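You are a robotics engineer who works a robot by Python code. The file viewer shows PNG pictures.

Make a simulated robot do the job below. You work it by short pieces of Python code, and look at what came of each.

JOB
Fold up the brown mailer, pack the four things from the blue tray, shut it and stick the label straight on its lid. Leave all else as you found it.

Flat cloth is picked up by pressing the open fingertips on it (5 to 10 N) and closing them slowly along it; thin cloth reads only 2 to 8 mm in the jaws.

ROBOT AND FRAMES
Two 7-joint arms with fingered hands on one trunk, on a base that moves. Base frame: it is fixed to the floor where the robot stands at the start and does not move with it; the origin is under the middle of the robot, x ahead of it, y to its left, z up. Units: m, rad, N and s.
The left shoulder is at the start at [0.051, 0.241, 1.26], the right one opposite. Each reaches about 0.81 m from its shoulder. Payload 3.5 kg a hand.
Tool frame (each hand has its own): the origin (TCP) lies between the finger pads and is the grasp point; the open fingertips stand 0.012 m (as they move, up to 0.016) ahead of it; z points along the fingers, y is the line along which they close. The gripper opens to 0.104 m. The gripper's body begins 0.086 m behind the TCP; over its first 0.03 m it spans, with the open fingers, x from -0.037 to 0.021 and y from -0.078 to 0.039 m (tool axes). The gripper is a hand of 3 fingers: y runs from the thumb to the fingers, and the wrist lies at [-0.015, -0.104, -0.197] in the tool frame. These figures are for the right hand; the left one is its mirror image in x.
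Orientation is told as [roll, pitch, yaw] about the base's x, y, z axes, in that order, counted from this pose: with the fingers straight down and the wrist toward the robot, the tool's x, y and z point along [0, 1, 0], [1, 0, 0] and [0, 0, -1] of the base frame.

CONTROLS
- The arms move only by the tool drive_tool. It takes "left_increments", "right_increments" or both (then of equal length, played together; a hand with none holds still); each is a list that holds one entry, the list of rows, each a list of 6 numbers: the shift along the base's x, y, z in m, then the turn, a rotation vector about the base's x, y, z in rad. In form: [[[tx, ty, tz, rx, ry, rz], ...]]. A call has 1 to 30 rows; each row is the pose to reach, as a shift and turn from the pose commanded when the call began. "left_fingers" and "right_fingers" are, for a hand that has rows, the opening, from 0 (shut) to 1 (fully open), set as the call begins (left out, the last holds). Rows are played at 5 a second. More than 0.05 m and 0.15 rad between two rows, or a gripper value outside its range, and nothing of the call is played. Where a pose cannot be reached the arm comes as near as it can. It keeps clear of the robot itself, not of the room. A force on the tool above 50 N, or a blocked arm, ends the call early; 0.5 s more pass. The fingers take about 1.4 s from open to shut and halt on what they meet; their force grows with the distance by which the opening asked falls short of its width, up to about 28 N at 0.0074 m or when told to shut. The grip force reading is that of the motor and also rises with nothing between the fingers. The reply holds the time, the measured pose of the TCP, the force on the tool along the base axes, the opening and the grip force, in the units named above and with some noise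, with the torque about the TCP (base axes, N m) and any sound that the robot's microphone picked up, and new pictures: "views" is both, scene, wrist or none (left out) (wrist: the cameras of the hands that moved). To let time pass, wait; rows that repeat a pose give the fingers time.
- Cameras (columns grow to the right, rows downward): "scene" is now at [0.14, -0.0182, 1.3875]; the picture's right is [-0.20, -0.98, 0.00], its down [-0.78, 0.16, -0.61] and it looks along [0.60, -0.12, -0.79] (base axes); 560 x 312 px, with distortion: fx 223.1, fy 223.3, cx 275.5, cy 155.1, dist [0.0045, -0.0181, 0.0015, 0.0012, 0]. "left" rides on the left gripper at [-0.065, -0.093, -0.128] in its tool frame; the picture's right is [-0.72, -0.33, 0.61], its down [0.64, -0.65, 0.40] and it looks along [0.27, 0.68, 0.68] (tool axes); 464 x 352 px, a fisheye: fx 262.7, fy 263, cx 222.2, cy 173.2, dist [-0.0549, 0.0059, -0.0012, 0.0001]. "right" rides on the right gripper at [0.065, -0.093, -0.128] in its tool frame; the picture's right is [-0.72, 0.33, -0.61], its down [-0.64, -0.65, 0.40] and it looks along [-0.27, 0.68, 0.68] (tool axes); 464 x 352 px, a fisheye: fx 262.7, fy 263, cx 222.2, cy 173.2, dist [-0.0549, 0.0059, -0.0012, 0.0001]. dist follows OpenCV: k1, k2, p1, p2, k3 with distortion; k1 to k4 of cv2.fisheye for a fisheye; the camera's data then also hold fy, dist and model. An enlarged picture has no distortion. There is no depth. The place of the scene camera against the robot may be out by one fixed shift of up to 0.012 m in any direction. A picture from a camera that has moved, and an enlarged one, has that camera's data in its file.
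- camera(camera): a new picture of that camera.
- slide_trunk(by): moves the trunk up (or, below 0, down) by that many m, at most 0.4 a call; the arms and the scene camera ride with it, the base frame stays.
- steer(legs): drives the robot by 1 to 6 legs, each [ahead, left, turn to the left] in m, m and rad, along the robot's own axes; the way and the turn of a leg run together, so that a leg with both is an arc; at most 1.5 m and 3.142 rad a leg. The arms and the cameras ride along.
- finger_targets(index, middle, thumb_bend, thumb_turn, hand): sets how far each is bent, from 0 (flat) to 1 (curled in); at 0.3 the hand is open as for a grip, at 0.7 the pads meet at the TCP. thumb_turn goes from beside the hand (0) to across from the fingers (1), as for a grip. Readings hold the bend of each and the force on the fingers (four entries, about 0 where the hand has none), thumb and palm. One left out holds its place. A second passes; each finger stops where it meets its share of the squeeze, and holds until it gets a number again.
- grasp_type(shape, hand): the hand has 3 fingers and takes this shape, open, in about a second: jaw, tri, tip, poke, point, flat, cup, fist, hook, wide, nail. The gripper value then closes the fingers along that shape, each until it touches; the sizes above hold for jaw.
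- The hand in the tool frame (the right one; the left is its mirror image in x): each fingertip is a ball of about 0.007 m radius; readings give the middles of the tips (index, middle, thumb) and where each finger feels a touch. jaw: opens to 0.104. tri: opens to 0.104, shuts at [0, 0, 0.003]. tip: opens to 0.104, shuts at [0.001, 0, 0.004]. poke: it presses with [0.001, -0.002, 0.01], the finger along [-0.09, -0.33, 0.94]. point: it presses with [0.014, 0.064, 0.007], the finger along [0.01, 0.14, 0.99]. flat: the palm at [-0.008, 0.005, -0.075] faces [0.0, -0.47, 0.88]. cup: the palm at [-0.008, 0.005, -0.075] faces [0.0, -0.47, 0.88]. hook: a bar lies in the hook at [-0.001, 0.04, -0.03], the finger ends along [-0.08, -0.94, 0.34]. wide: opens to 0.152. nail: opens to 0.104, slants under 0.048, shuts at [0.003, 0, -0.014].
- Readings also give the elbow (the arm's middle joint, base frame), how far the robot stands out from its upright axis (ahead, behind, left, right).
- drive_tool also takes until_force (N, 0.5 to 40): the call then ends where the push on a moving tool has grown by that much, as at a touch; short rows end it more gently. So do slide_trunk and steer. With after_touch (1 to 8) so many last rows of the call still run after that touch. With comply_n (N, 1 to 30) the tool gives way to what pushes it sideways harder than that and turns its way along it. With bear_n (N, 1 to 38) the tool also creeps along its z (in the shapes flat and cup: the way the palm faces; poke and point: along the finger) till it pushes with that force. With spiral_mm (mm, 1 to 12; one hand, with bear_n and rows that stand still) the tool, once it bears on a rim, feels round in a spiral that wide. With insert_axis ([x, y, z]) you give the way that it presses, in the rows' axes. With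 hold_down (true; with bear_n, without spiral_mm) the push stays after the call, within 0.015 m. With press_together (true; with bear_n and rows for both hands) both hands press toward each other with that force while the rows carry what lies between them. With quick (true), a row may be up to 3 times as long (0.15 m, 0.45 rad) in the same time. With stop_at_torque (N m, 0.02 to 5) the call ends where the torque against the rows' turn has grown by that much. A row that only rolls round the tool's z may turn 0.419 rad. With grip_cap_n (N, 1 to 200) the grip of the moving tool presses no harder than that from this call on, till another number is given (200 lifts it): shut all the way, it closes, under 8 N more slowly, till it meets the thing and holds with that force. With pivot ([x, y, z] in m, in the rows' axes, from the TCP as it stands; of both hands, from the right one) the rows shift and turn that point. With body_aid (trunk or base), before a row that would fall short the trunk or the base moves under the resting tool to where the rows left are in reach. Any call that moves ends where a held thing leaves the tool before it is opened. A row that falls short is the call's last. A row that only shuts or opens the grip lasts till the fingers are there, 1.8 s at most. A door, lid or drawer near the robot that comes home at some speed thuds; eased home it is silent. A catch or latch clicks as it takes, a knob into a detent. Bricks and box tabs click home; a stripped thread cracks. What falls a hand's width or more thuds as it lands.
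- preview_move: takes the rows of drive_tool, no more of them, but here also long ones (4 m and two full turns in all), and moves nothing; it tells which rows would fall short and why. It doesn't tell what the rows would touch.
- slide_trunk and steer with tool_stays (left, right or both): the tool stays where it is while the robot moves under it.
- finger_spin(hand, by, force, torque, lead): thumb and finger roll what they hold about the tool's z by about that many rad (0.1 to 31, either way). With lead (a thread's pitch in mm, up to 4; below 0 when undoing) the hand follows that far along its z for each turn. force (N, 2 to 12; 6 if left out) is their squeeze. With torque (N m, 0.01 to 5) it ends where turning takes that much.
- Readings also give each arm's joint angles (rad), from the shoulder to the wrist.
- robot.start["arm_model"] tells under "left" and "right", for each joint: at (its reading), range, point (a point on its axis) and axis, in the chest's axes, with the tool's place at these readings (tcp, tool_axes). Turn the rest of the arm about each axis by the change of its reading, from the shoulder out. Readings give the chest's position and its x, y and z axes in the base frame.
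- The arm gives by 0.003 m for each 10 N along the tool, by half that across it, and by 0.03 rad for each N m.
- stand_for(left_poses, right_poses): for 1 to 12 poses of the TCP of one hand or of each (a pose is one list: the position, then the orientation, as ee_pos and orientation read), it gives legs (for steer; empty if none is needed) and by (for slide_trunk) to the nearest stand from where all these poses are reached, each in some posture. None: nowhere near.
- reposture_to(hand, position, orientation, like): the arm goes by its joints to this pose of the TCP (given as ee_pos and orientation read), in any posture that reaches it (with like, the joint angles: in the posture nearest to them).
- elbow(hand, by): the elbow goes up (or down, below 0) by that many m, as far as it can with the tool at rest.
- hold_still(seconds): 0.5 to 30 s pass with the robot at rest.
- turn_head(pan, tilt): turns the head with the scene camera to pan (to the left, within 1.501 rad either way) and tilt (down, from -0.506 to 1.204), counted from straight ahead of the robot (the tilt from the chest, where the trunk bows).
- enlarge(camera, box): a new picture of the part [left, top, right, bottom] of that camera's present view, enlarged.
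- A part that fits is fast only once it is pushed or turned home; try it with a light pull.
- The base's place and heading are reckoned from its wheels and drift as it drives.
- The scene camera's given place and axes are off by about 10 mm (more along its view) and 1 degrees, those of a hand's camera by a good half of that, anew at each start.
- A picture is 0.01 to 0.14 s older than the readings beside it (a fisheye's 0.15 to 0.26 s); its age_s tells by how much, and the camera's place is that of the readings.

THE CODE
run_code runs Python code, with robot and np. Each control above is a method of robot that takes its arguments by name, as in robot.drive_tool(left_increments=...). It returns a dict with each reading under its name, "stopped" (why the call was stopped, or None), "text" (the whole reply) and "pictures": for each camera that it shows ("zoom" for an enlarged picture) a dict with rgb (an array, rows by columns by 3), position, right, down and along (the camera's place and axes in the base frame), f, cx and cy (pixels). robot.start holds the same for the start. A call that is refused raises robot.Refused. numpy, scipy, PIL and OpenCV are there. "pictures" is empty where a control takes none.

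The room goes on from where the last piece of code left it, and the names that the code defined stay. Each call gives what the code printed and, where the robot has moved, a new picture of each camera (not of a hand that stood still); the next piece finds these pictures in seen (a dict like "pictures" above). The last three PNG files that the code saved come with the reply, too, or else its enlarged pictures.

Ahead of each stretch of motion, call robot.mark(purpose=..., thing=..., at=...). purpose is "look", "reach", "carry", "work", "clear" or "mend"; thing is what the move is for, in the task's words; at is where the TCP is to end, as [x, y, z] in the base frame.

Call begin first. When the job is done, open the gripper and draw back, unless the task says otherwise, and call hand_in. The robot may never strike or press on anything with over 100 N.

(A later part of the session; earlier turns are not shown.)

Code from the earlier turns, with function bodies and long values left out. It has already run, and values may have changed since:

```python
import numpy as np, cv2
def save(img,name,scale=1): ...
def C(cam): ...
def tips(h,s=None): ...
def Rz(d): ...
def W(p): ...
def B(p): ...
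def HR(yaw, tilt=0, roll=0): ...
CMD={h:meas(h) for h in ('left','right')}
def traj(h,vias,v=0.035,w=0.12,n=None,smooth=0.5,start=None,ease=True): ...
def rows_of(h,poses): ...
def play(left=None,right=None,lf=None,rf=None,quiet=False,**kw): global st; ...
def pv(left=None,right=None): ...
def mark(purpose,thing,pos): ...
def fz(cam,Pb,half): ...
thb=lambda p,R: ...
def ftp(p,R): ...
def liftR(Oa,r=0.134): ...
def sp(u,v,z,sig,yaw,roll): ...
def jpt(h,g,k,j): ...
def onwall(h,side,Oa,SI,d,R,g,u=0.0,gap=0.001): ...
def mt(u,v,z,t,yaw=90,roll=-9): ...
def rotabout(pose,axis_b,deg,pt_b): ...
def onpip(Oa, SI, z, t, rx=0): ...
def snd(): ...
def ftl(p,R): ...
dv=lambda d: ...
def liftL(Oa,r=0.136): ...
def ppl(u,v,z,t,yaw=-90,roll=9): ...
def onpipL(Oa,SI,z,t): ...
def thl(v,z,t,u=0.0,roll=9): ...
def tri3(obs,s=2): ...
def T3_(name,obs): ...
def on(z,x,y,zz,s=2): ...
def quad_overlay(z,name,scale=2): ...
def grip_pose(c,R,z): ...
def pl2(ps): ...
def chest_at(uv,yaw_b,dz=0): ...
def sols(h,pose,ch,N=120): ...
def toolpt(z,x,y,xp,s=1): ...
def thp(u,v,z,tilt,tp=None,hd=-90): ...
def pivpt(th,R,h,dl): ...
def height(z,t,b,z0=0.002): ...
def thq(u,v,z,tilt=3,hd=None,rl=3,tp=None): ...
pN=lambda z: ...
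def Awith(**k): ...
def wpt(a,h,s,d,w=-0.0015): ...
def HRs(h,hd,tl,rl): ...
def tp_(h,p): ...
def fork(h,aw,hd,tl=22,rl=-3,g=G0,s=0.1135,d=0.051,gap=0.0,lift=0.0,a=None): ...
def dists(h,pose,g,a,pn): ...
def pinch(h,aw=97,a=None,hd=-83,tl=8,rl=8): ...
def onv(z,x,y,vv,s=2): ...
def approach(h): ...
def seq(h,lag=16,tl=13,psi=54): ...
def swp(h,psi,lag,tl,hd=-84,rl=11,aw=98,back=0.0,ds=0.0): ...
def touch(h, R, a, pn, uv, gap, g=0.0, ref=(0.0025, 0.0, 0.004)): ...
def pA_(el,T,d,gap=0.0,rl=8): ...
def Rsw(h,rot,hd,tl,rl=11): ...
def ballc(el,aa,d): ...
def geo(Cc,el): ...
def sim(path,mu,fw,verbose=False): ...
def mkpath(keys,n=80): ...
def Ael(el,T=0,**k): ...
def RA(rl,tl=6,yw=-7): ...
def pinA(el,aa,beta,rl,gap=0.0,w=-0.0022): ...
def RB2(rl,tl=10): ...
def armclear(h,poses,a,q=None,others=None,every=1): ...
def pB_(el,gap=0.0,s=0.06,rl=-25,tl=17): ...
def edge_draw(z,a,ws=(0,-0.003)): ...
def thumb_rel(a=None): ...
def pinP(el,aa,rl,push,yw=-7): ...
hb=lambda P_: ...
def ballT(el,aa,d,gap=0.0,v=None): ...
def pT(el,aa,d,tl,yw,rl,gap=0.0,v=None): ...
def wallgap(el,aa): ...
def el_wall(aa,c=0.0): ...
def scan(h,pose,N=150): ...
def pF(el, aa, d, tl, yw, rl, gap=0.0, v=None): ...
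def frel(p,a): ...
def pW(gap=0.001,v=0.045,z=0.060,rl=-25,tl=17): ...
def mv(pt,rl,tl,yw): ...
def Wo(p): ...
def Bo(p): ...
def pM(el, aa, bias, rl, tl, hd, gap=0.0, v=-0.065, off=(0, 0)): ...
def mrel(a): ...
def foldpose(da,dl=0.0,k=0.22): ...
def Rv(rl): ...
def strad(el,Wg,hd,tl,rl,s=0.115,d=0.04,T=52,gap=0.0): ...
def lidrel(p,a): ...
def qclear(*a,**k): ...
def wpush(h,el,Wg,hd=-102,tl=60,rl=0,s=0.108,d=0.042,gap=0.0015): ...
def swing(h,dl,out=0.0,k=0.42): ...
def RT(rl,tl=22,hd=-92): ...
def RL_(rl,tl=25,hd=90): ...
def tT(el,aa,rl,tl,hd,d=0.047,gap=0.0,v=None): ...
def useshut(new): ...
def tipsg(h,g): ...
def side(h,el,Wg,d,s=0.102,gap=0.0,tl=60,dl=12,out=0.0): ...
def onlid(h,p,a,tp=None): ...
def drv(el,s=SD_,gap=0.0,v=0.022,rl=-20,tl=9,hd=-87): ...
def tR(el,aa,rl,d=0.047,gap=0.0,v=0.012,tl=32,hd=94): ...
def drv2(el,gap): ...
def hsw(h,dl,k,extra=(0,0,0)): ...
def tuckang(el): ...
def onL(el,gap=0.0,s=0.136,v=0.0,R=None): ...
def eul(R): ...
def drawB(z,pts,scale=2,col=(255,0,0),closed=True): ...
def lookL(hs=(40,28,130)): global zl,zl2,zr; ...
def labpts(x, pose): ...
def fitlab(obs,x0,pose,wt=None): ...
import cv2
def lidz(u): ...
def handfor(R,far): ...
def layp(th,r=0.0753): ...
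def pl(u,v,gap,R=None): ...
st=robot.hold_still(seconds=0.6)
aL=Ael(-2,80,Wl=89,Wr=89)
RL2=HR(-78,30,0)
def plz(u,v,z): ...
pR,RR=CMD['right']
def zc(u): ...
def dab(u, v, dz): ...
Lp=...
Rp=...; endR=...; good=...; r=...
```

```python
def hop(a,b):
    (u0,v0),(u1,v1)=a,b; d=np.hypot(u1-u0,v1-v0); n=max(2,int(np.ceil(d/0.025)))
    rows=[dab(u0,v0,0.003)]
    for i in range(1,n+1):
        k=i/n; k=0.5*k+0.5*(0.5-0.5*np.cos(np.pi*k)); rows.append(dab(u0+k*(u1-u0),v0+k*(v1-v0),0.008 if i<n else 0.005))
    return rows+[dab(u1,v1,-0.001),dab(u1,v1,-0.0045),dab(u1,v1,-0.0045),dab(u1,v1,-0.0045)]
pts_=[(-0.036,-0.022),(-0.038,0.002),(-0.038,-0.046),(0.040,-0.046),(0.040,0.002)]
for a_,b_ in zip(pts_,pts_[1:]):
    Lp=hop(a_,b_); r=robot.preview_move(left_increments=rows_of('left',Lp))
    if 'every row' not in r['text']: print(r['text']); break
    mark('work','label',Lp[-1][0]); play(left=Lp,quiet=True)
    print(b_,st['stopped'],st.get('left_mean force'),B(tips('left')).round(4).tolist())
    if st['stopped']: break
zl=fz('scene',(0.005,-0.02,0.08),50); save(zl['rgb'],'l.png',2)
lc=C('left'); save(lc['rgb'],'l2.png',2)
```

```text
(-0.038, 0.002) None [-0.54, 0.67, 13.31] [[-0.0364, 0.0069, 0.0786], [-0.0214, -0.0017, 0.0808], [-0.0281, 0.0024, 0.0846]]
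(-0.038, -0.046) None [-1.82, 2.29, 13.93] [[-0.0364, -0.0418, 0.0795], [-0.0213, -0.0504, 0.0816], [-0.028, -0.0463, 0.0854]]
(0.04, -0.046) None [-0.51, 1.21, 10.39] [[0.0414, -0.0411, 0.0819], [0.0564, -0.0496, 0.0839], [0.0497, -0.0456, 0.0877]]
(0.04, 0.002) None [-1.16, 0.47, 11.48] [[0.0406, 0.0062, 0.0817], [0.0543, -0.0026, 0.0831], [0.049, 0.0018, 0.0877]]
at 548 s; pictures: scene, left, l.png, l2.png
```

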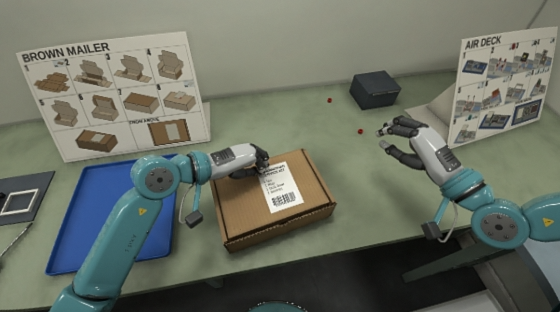

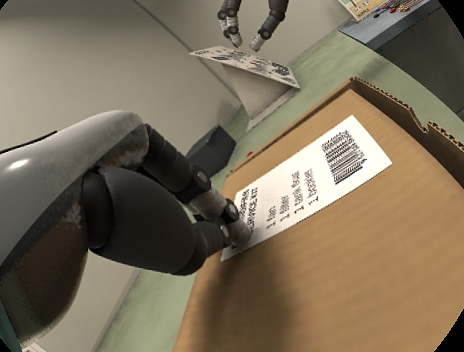

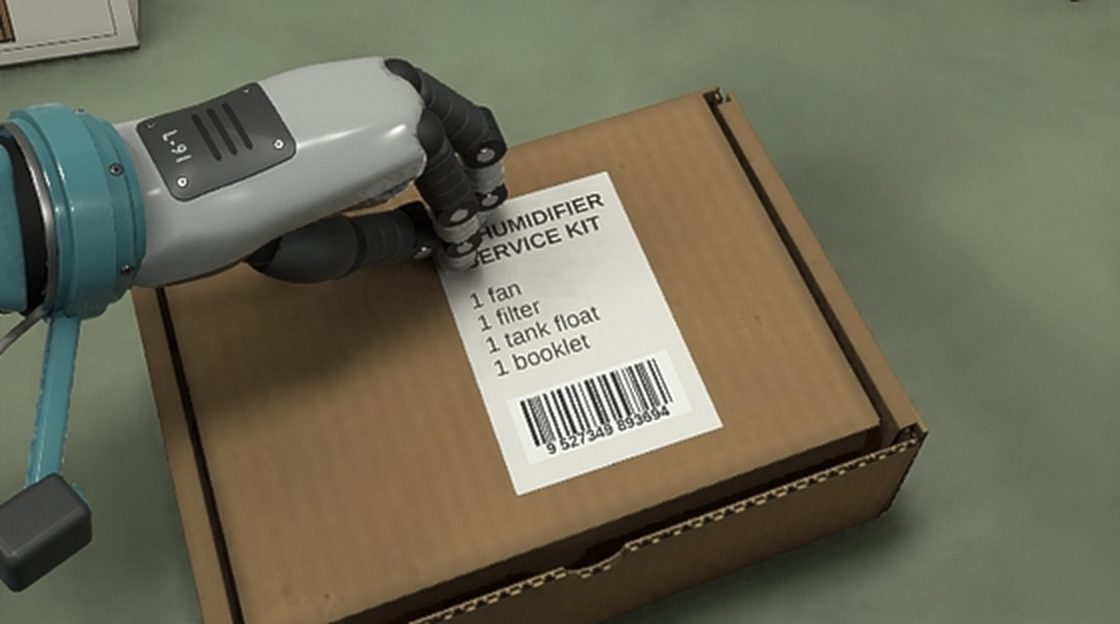

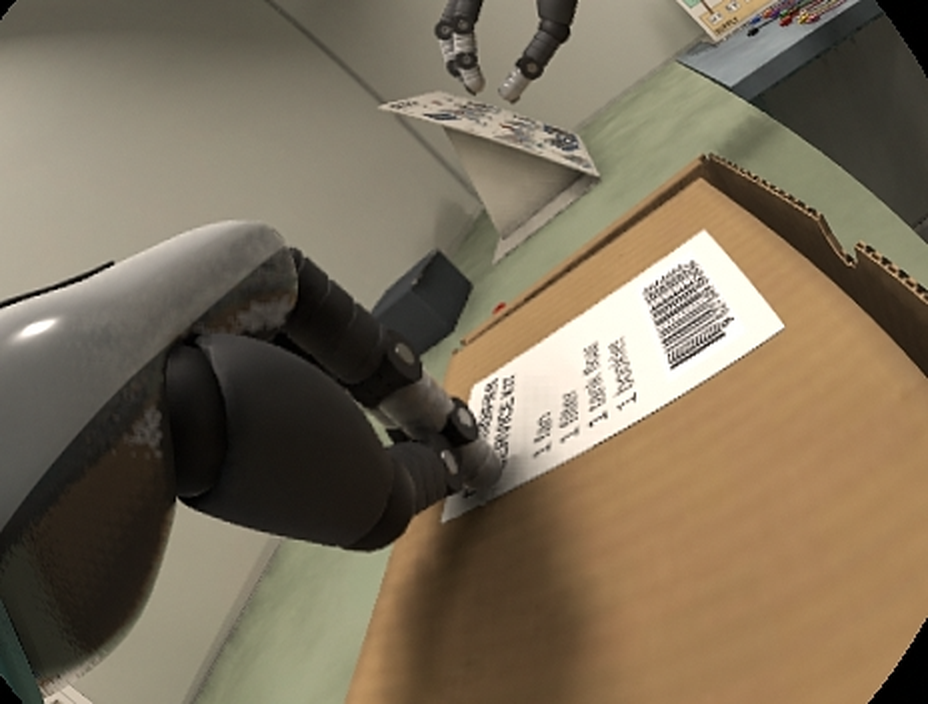

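```python
pL,RL=CMD['left']
upL=(W((0.04,0.035,0.145)),HR(-77,32,0)); endL=(W((0.0,0.20,0.20)),HR(-72,42,0))
L1=traj('left',[(pL+dv((0,0.002,0.02)),RL),upL],v=[0.01,0.022],smooth=0.4,ease=False)
L2=traj('left',[endL],start=upL,v=0.028)
endR2=(W((-0.01,-0.28,0.19)),HR(6,56,0)); R2_=traj('right',[endR2],n=len(L2))
r=pv(left=L1+L2,right=[CMD['right']]*len(L1)+R2_)
if 'every row' in r['text']:
    mark('clear','mailer',endL[0])
    play(left=L1,quiet=True); print(st['stopped'])
    play(left=L2,right=R2_,lf=1.0,rf=1.0); snd()
    zb=fz('scene',(0.0,0,0.06),55); save(zb['rgb'],'b.png',2)
    s=C('scene'); save(s['rgb'],'s.png',2)
    zl2=fz('left',(0.0,0,0.06),110); save(zl2['rgb'],'l2.png',2)
```

```text
PREVIEW 13 rows: every row is in reach
left fingertips at the last pose, as now bent (base frame): [[0.542, 0.286, 0.994], [0.558, 0.286, 0.998], [0.551, 0.288, 1.001]]
right fingertips at the last pose, as now bent (base frame): [[0.753, -0.14, 0.999], [0.761, -0.154, 0.999], [0.743, -0.153, 0.979]]
None
t 552.5 stopped: None
  left tcpB [0.0001 0.1997 0.1965] err [ 0.0001 -0.0003 -0.0035] 0.011 F [-0.5  0.3 -0.9] w 0.1019 g 0.0 ff [0.0, 0.0, 0.0, 0.1, 0.0, 0.0]
     tipsB [[0.0093, 0.1544, 0.2337], [0.0252, 0.1583, 0.2329], [-0.0139, 0.2403, 0.156]]
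  right tcpB [-0.0101 -0.2802  0.1879] err [-0.0001 -0.0002 -0.0021] 0.007 F [-0.8  0.   0.9] w 0.0977 g 0.0 ff [0.0, 0.0, 0.1, 0.0, 0.0, 0.0]
     tipsB [[0.023, -0.2717, 0.2297], [0.0278, -0.2874, 0.2345], [-0.0409, -0.2833, 0.1378]]
   | left joints allow a turn about the tool's z of: [3.491, -0.175]
   | right joints allow a turn about the tool's z of: [0.873, -2.618]
SOUND: []
at 553 s; pictures: scene, right, left, b.png, s.png, l2.png
```

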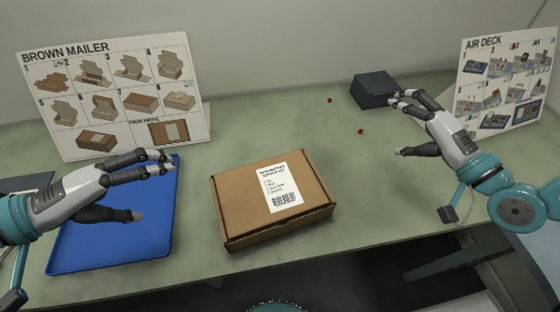

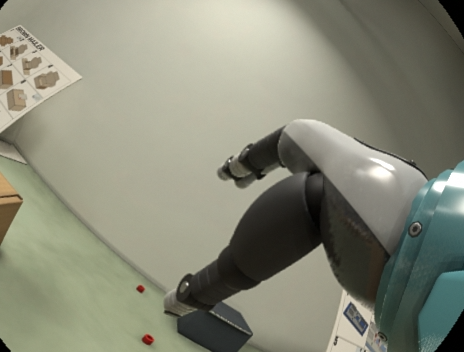

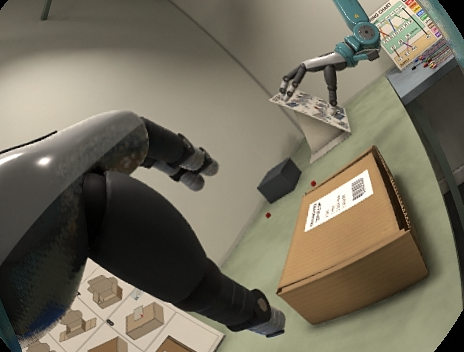

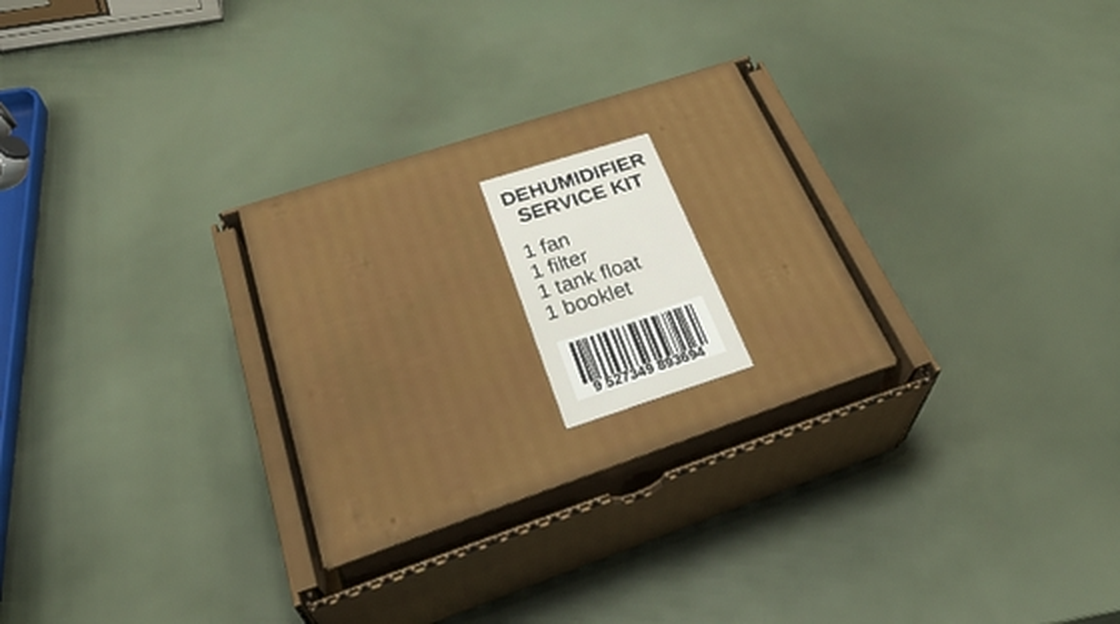

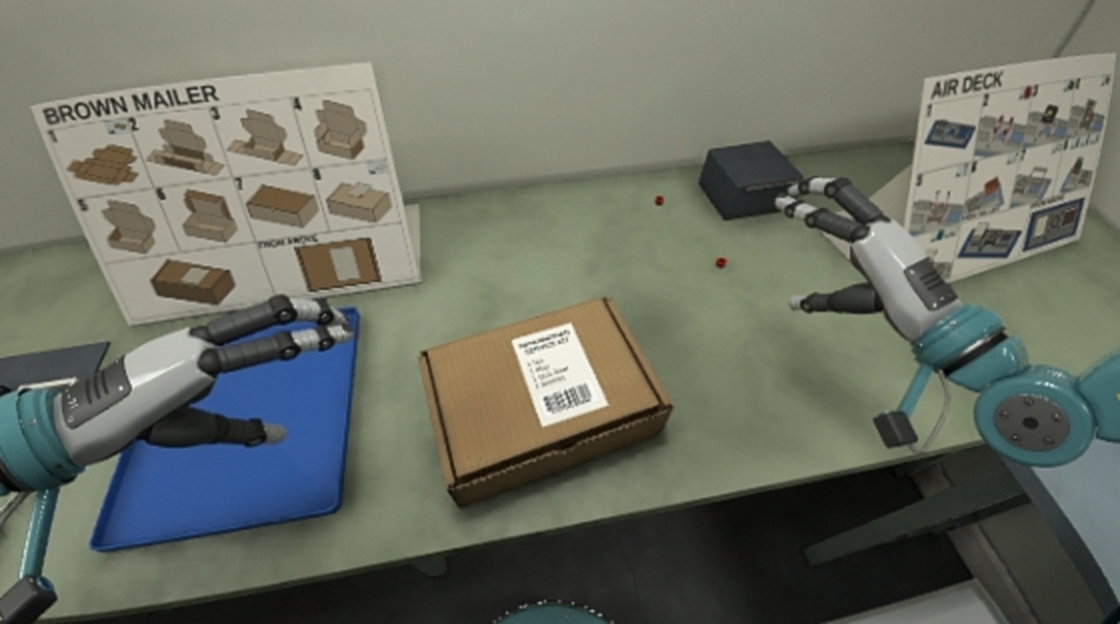

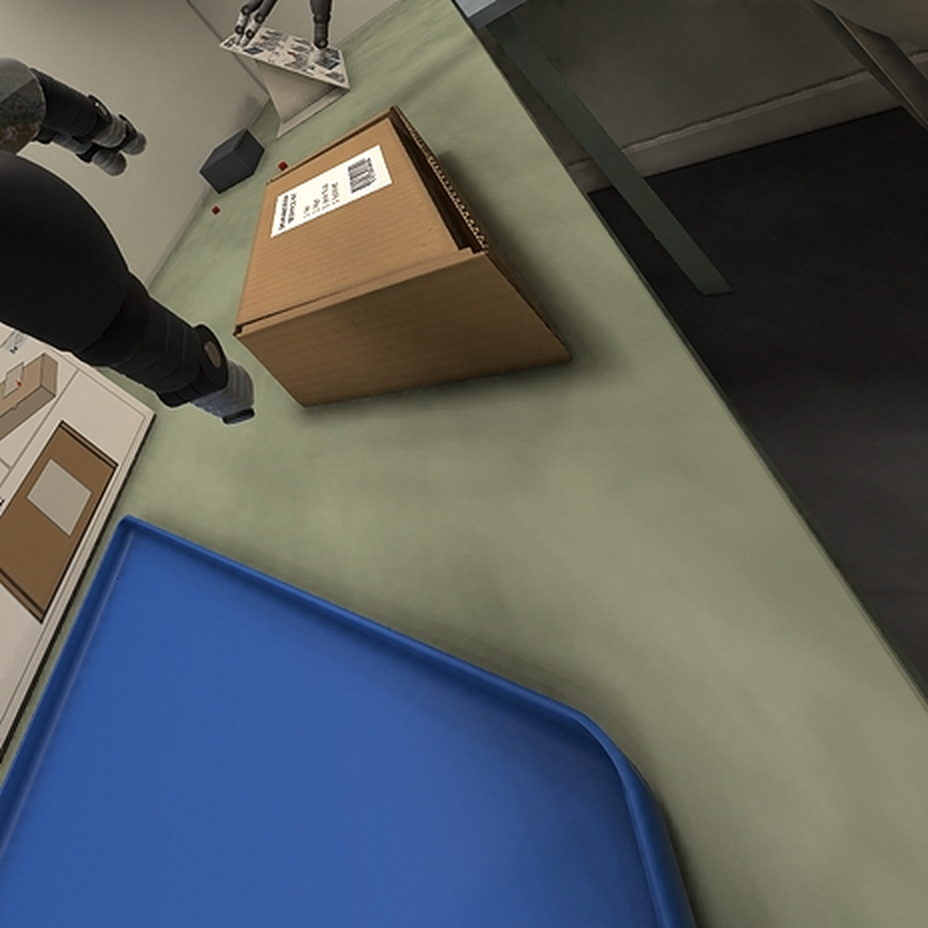

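```python
lid=np.array([on(zb,239,211,0.077),on(zb,734,62,0.077),on(zb,897,363,0.0712),on(zb,324,569,0.0712)])
lb=np.array([on(zb,480,183,0.0765),on(zb,648,133,0.0765),on(zb,753,365,0.0724),on(zb,567,428,0.0724)])
def yawq(q):
    e=q[0]-q[1]+q[3]-q[2]; f=q[0]-q[3]+q[1]-q[2]; return np.degrees(np.arctan2(-e[0],e[1])),np.degrees(np.arctan2(f[1],f[0]))
print('lid yaw',yawq(lid),'label yaw',yawq(lb),'offset',(lb.mean(0)-lid.mean(0)).round(4))
st=robot.hold_still(seconds=4); snd()
zb2=fz('scene',(0.0,0,0.06),55); save(zb2['rgb'],'b.png',2)
g=lambda z_: cv2.GaussianBlur(cv2.cvtColor(z_['rgb'].astype(np.uint8),cv2.COLOR_RGB2GRAY),(0,0),1).astype(np.float32)
print('shift px',cv2.phaseCorrelate(g(zb)[120:300,150:460],g(zb2)[120:300,150:460]))
save(robot.start['pictures']['scene']['rgb'],'s0.png',2)
zz=fz('left',(0.0,-0.02,0.075),35); save(zz['rgb'],'l2.png',2)
```

```text
lid yaw (np.float64(-0.2390647739499423), np.float64(-0.2976879625530397)) label yaw (np.float64(-0.895389139046457), np.float64(-1.0501176011544775)) offset [-0.0019 -0.0227  0.0004]
SOUND: []
shift px ((-0.002945616871954826, 0.018153666220470654), 0.9705403720008002)
at 560 s; pictures: scene, b.png, s0.png, l2.png
```

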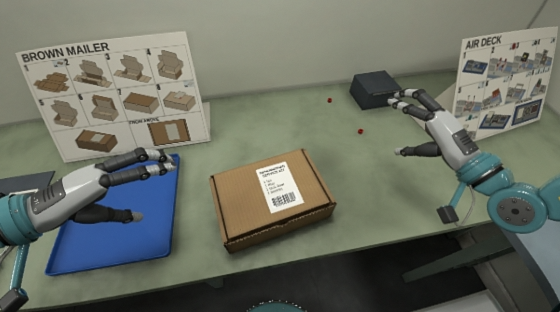

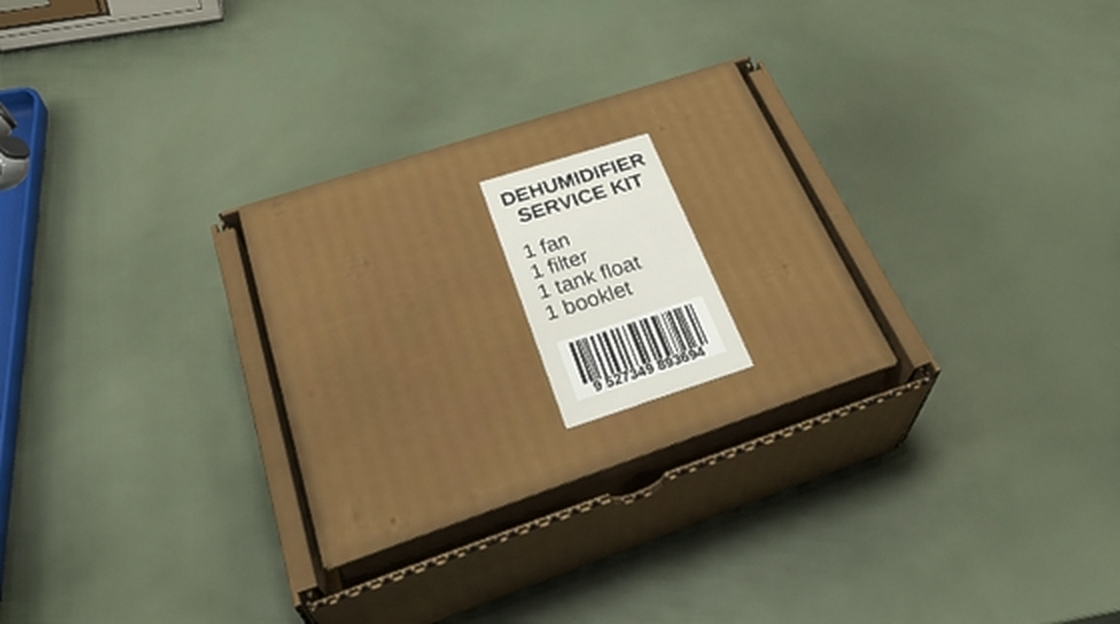

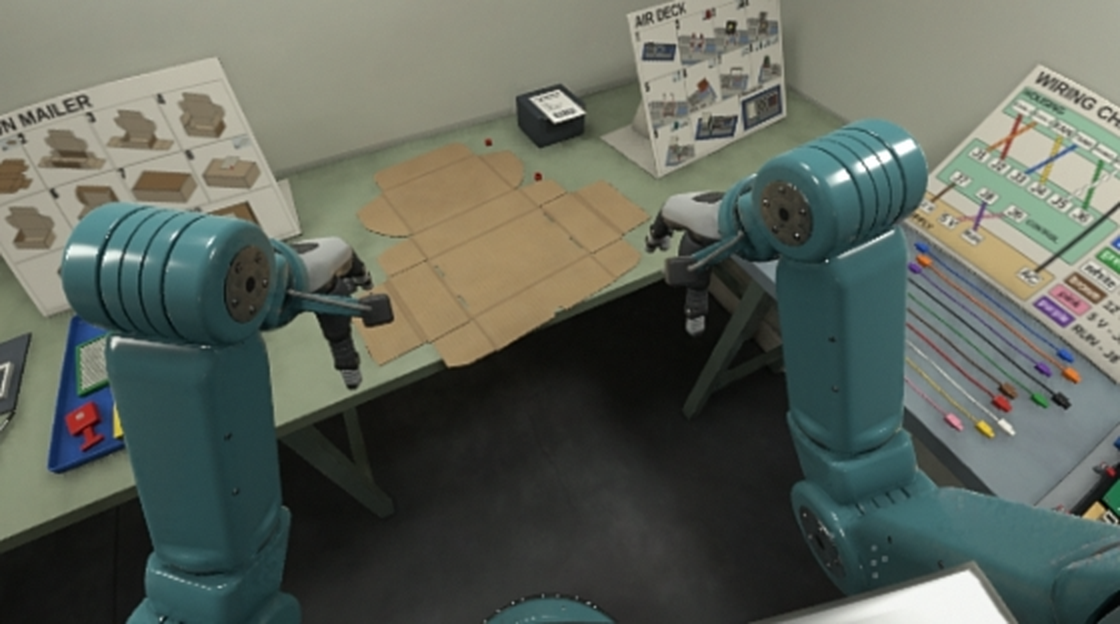

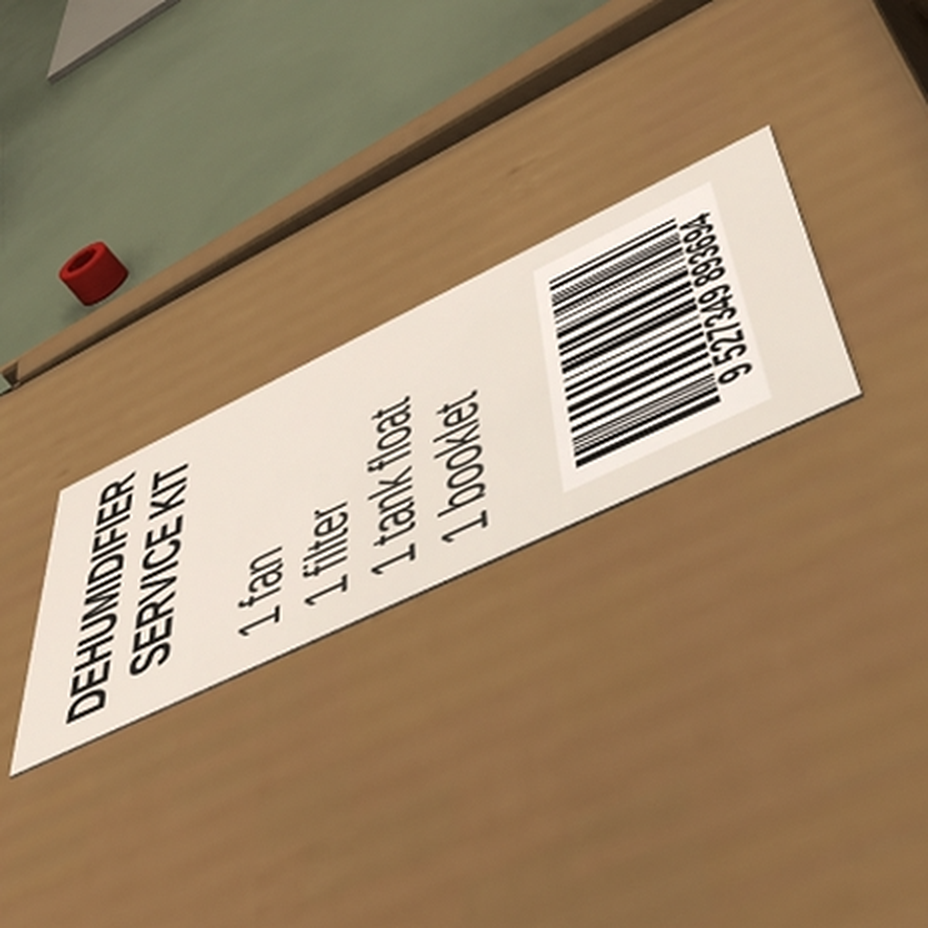

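Request:
hand_in()

```text
Handed in.
```

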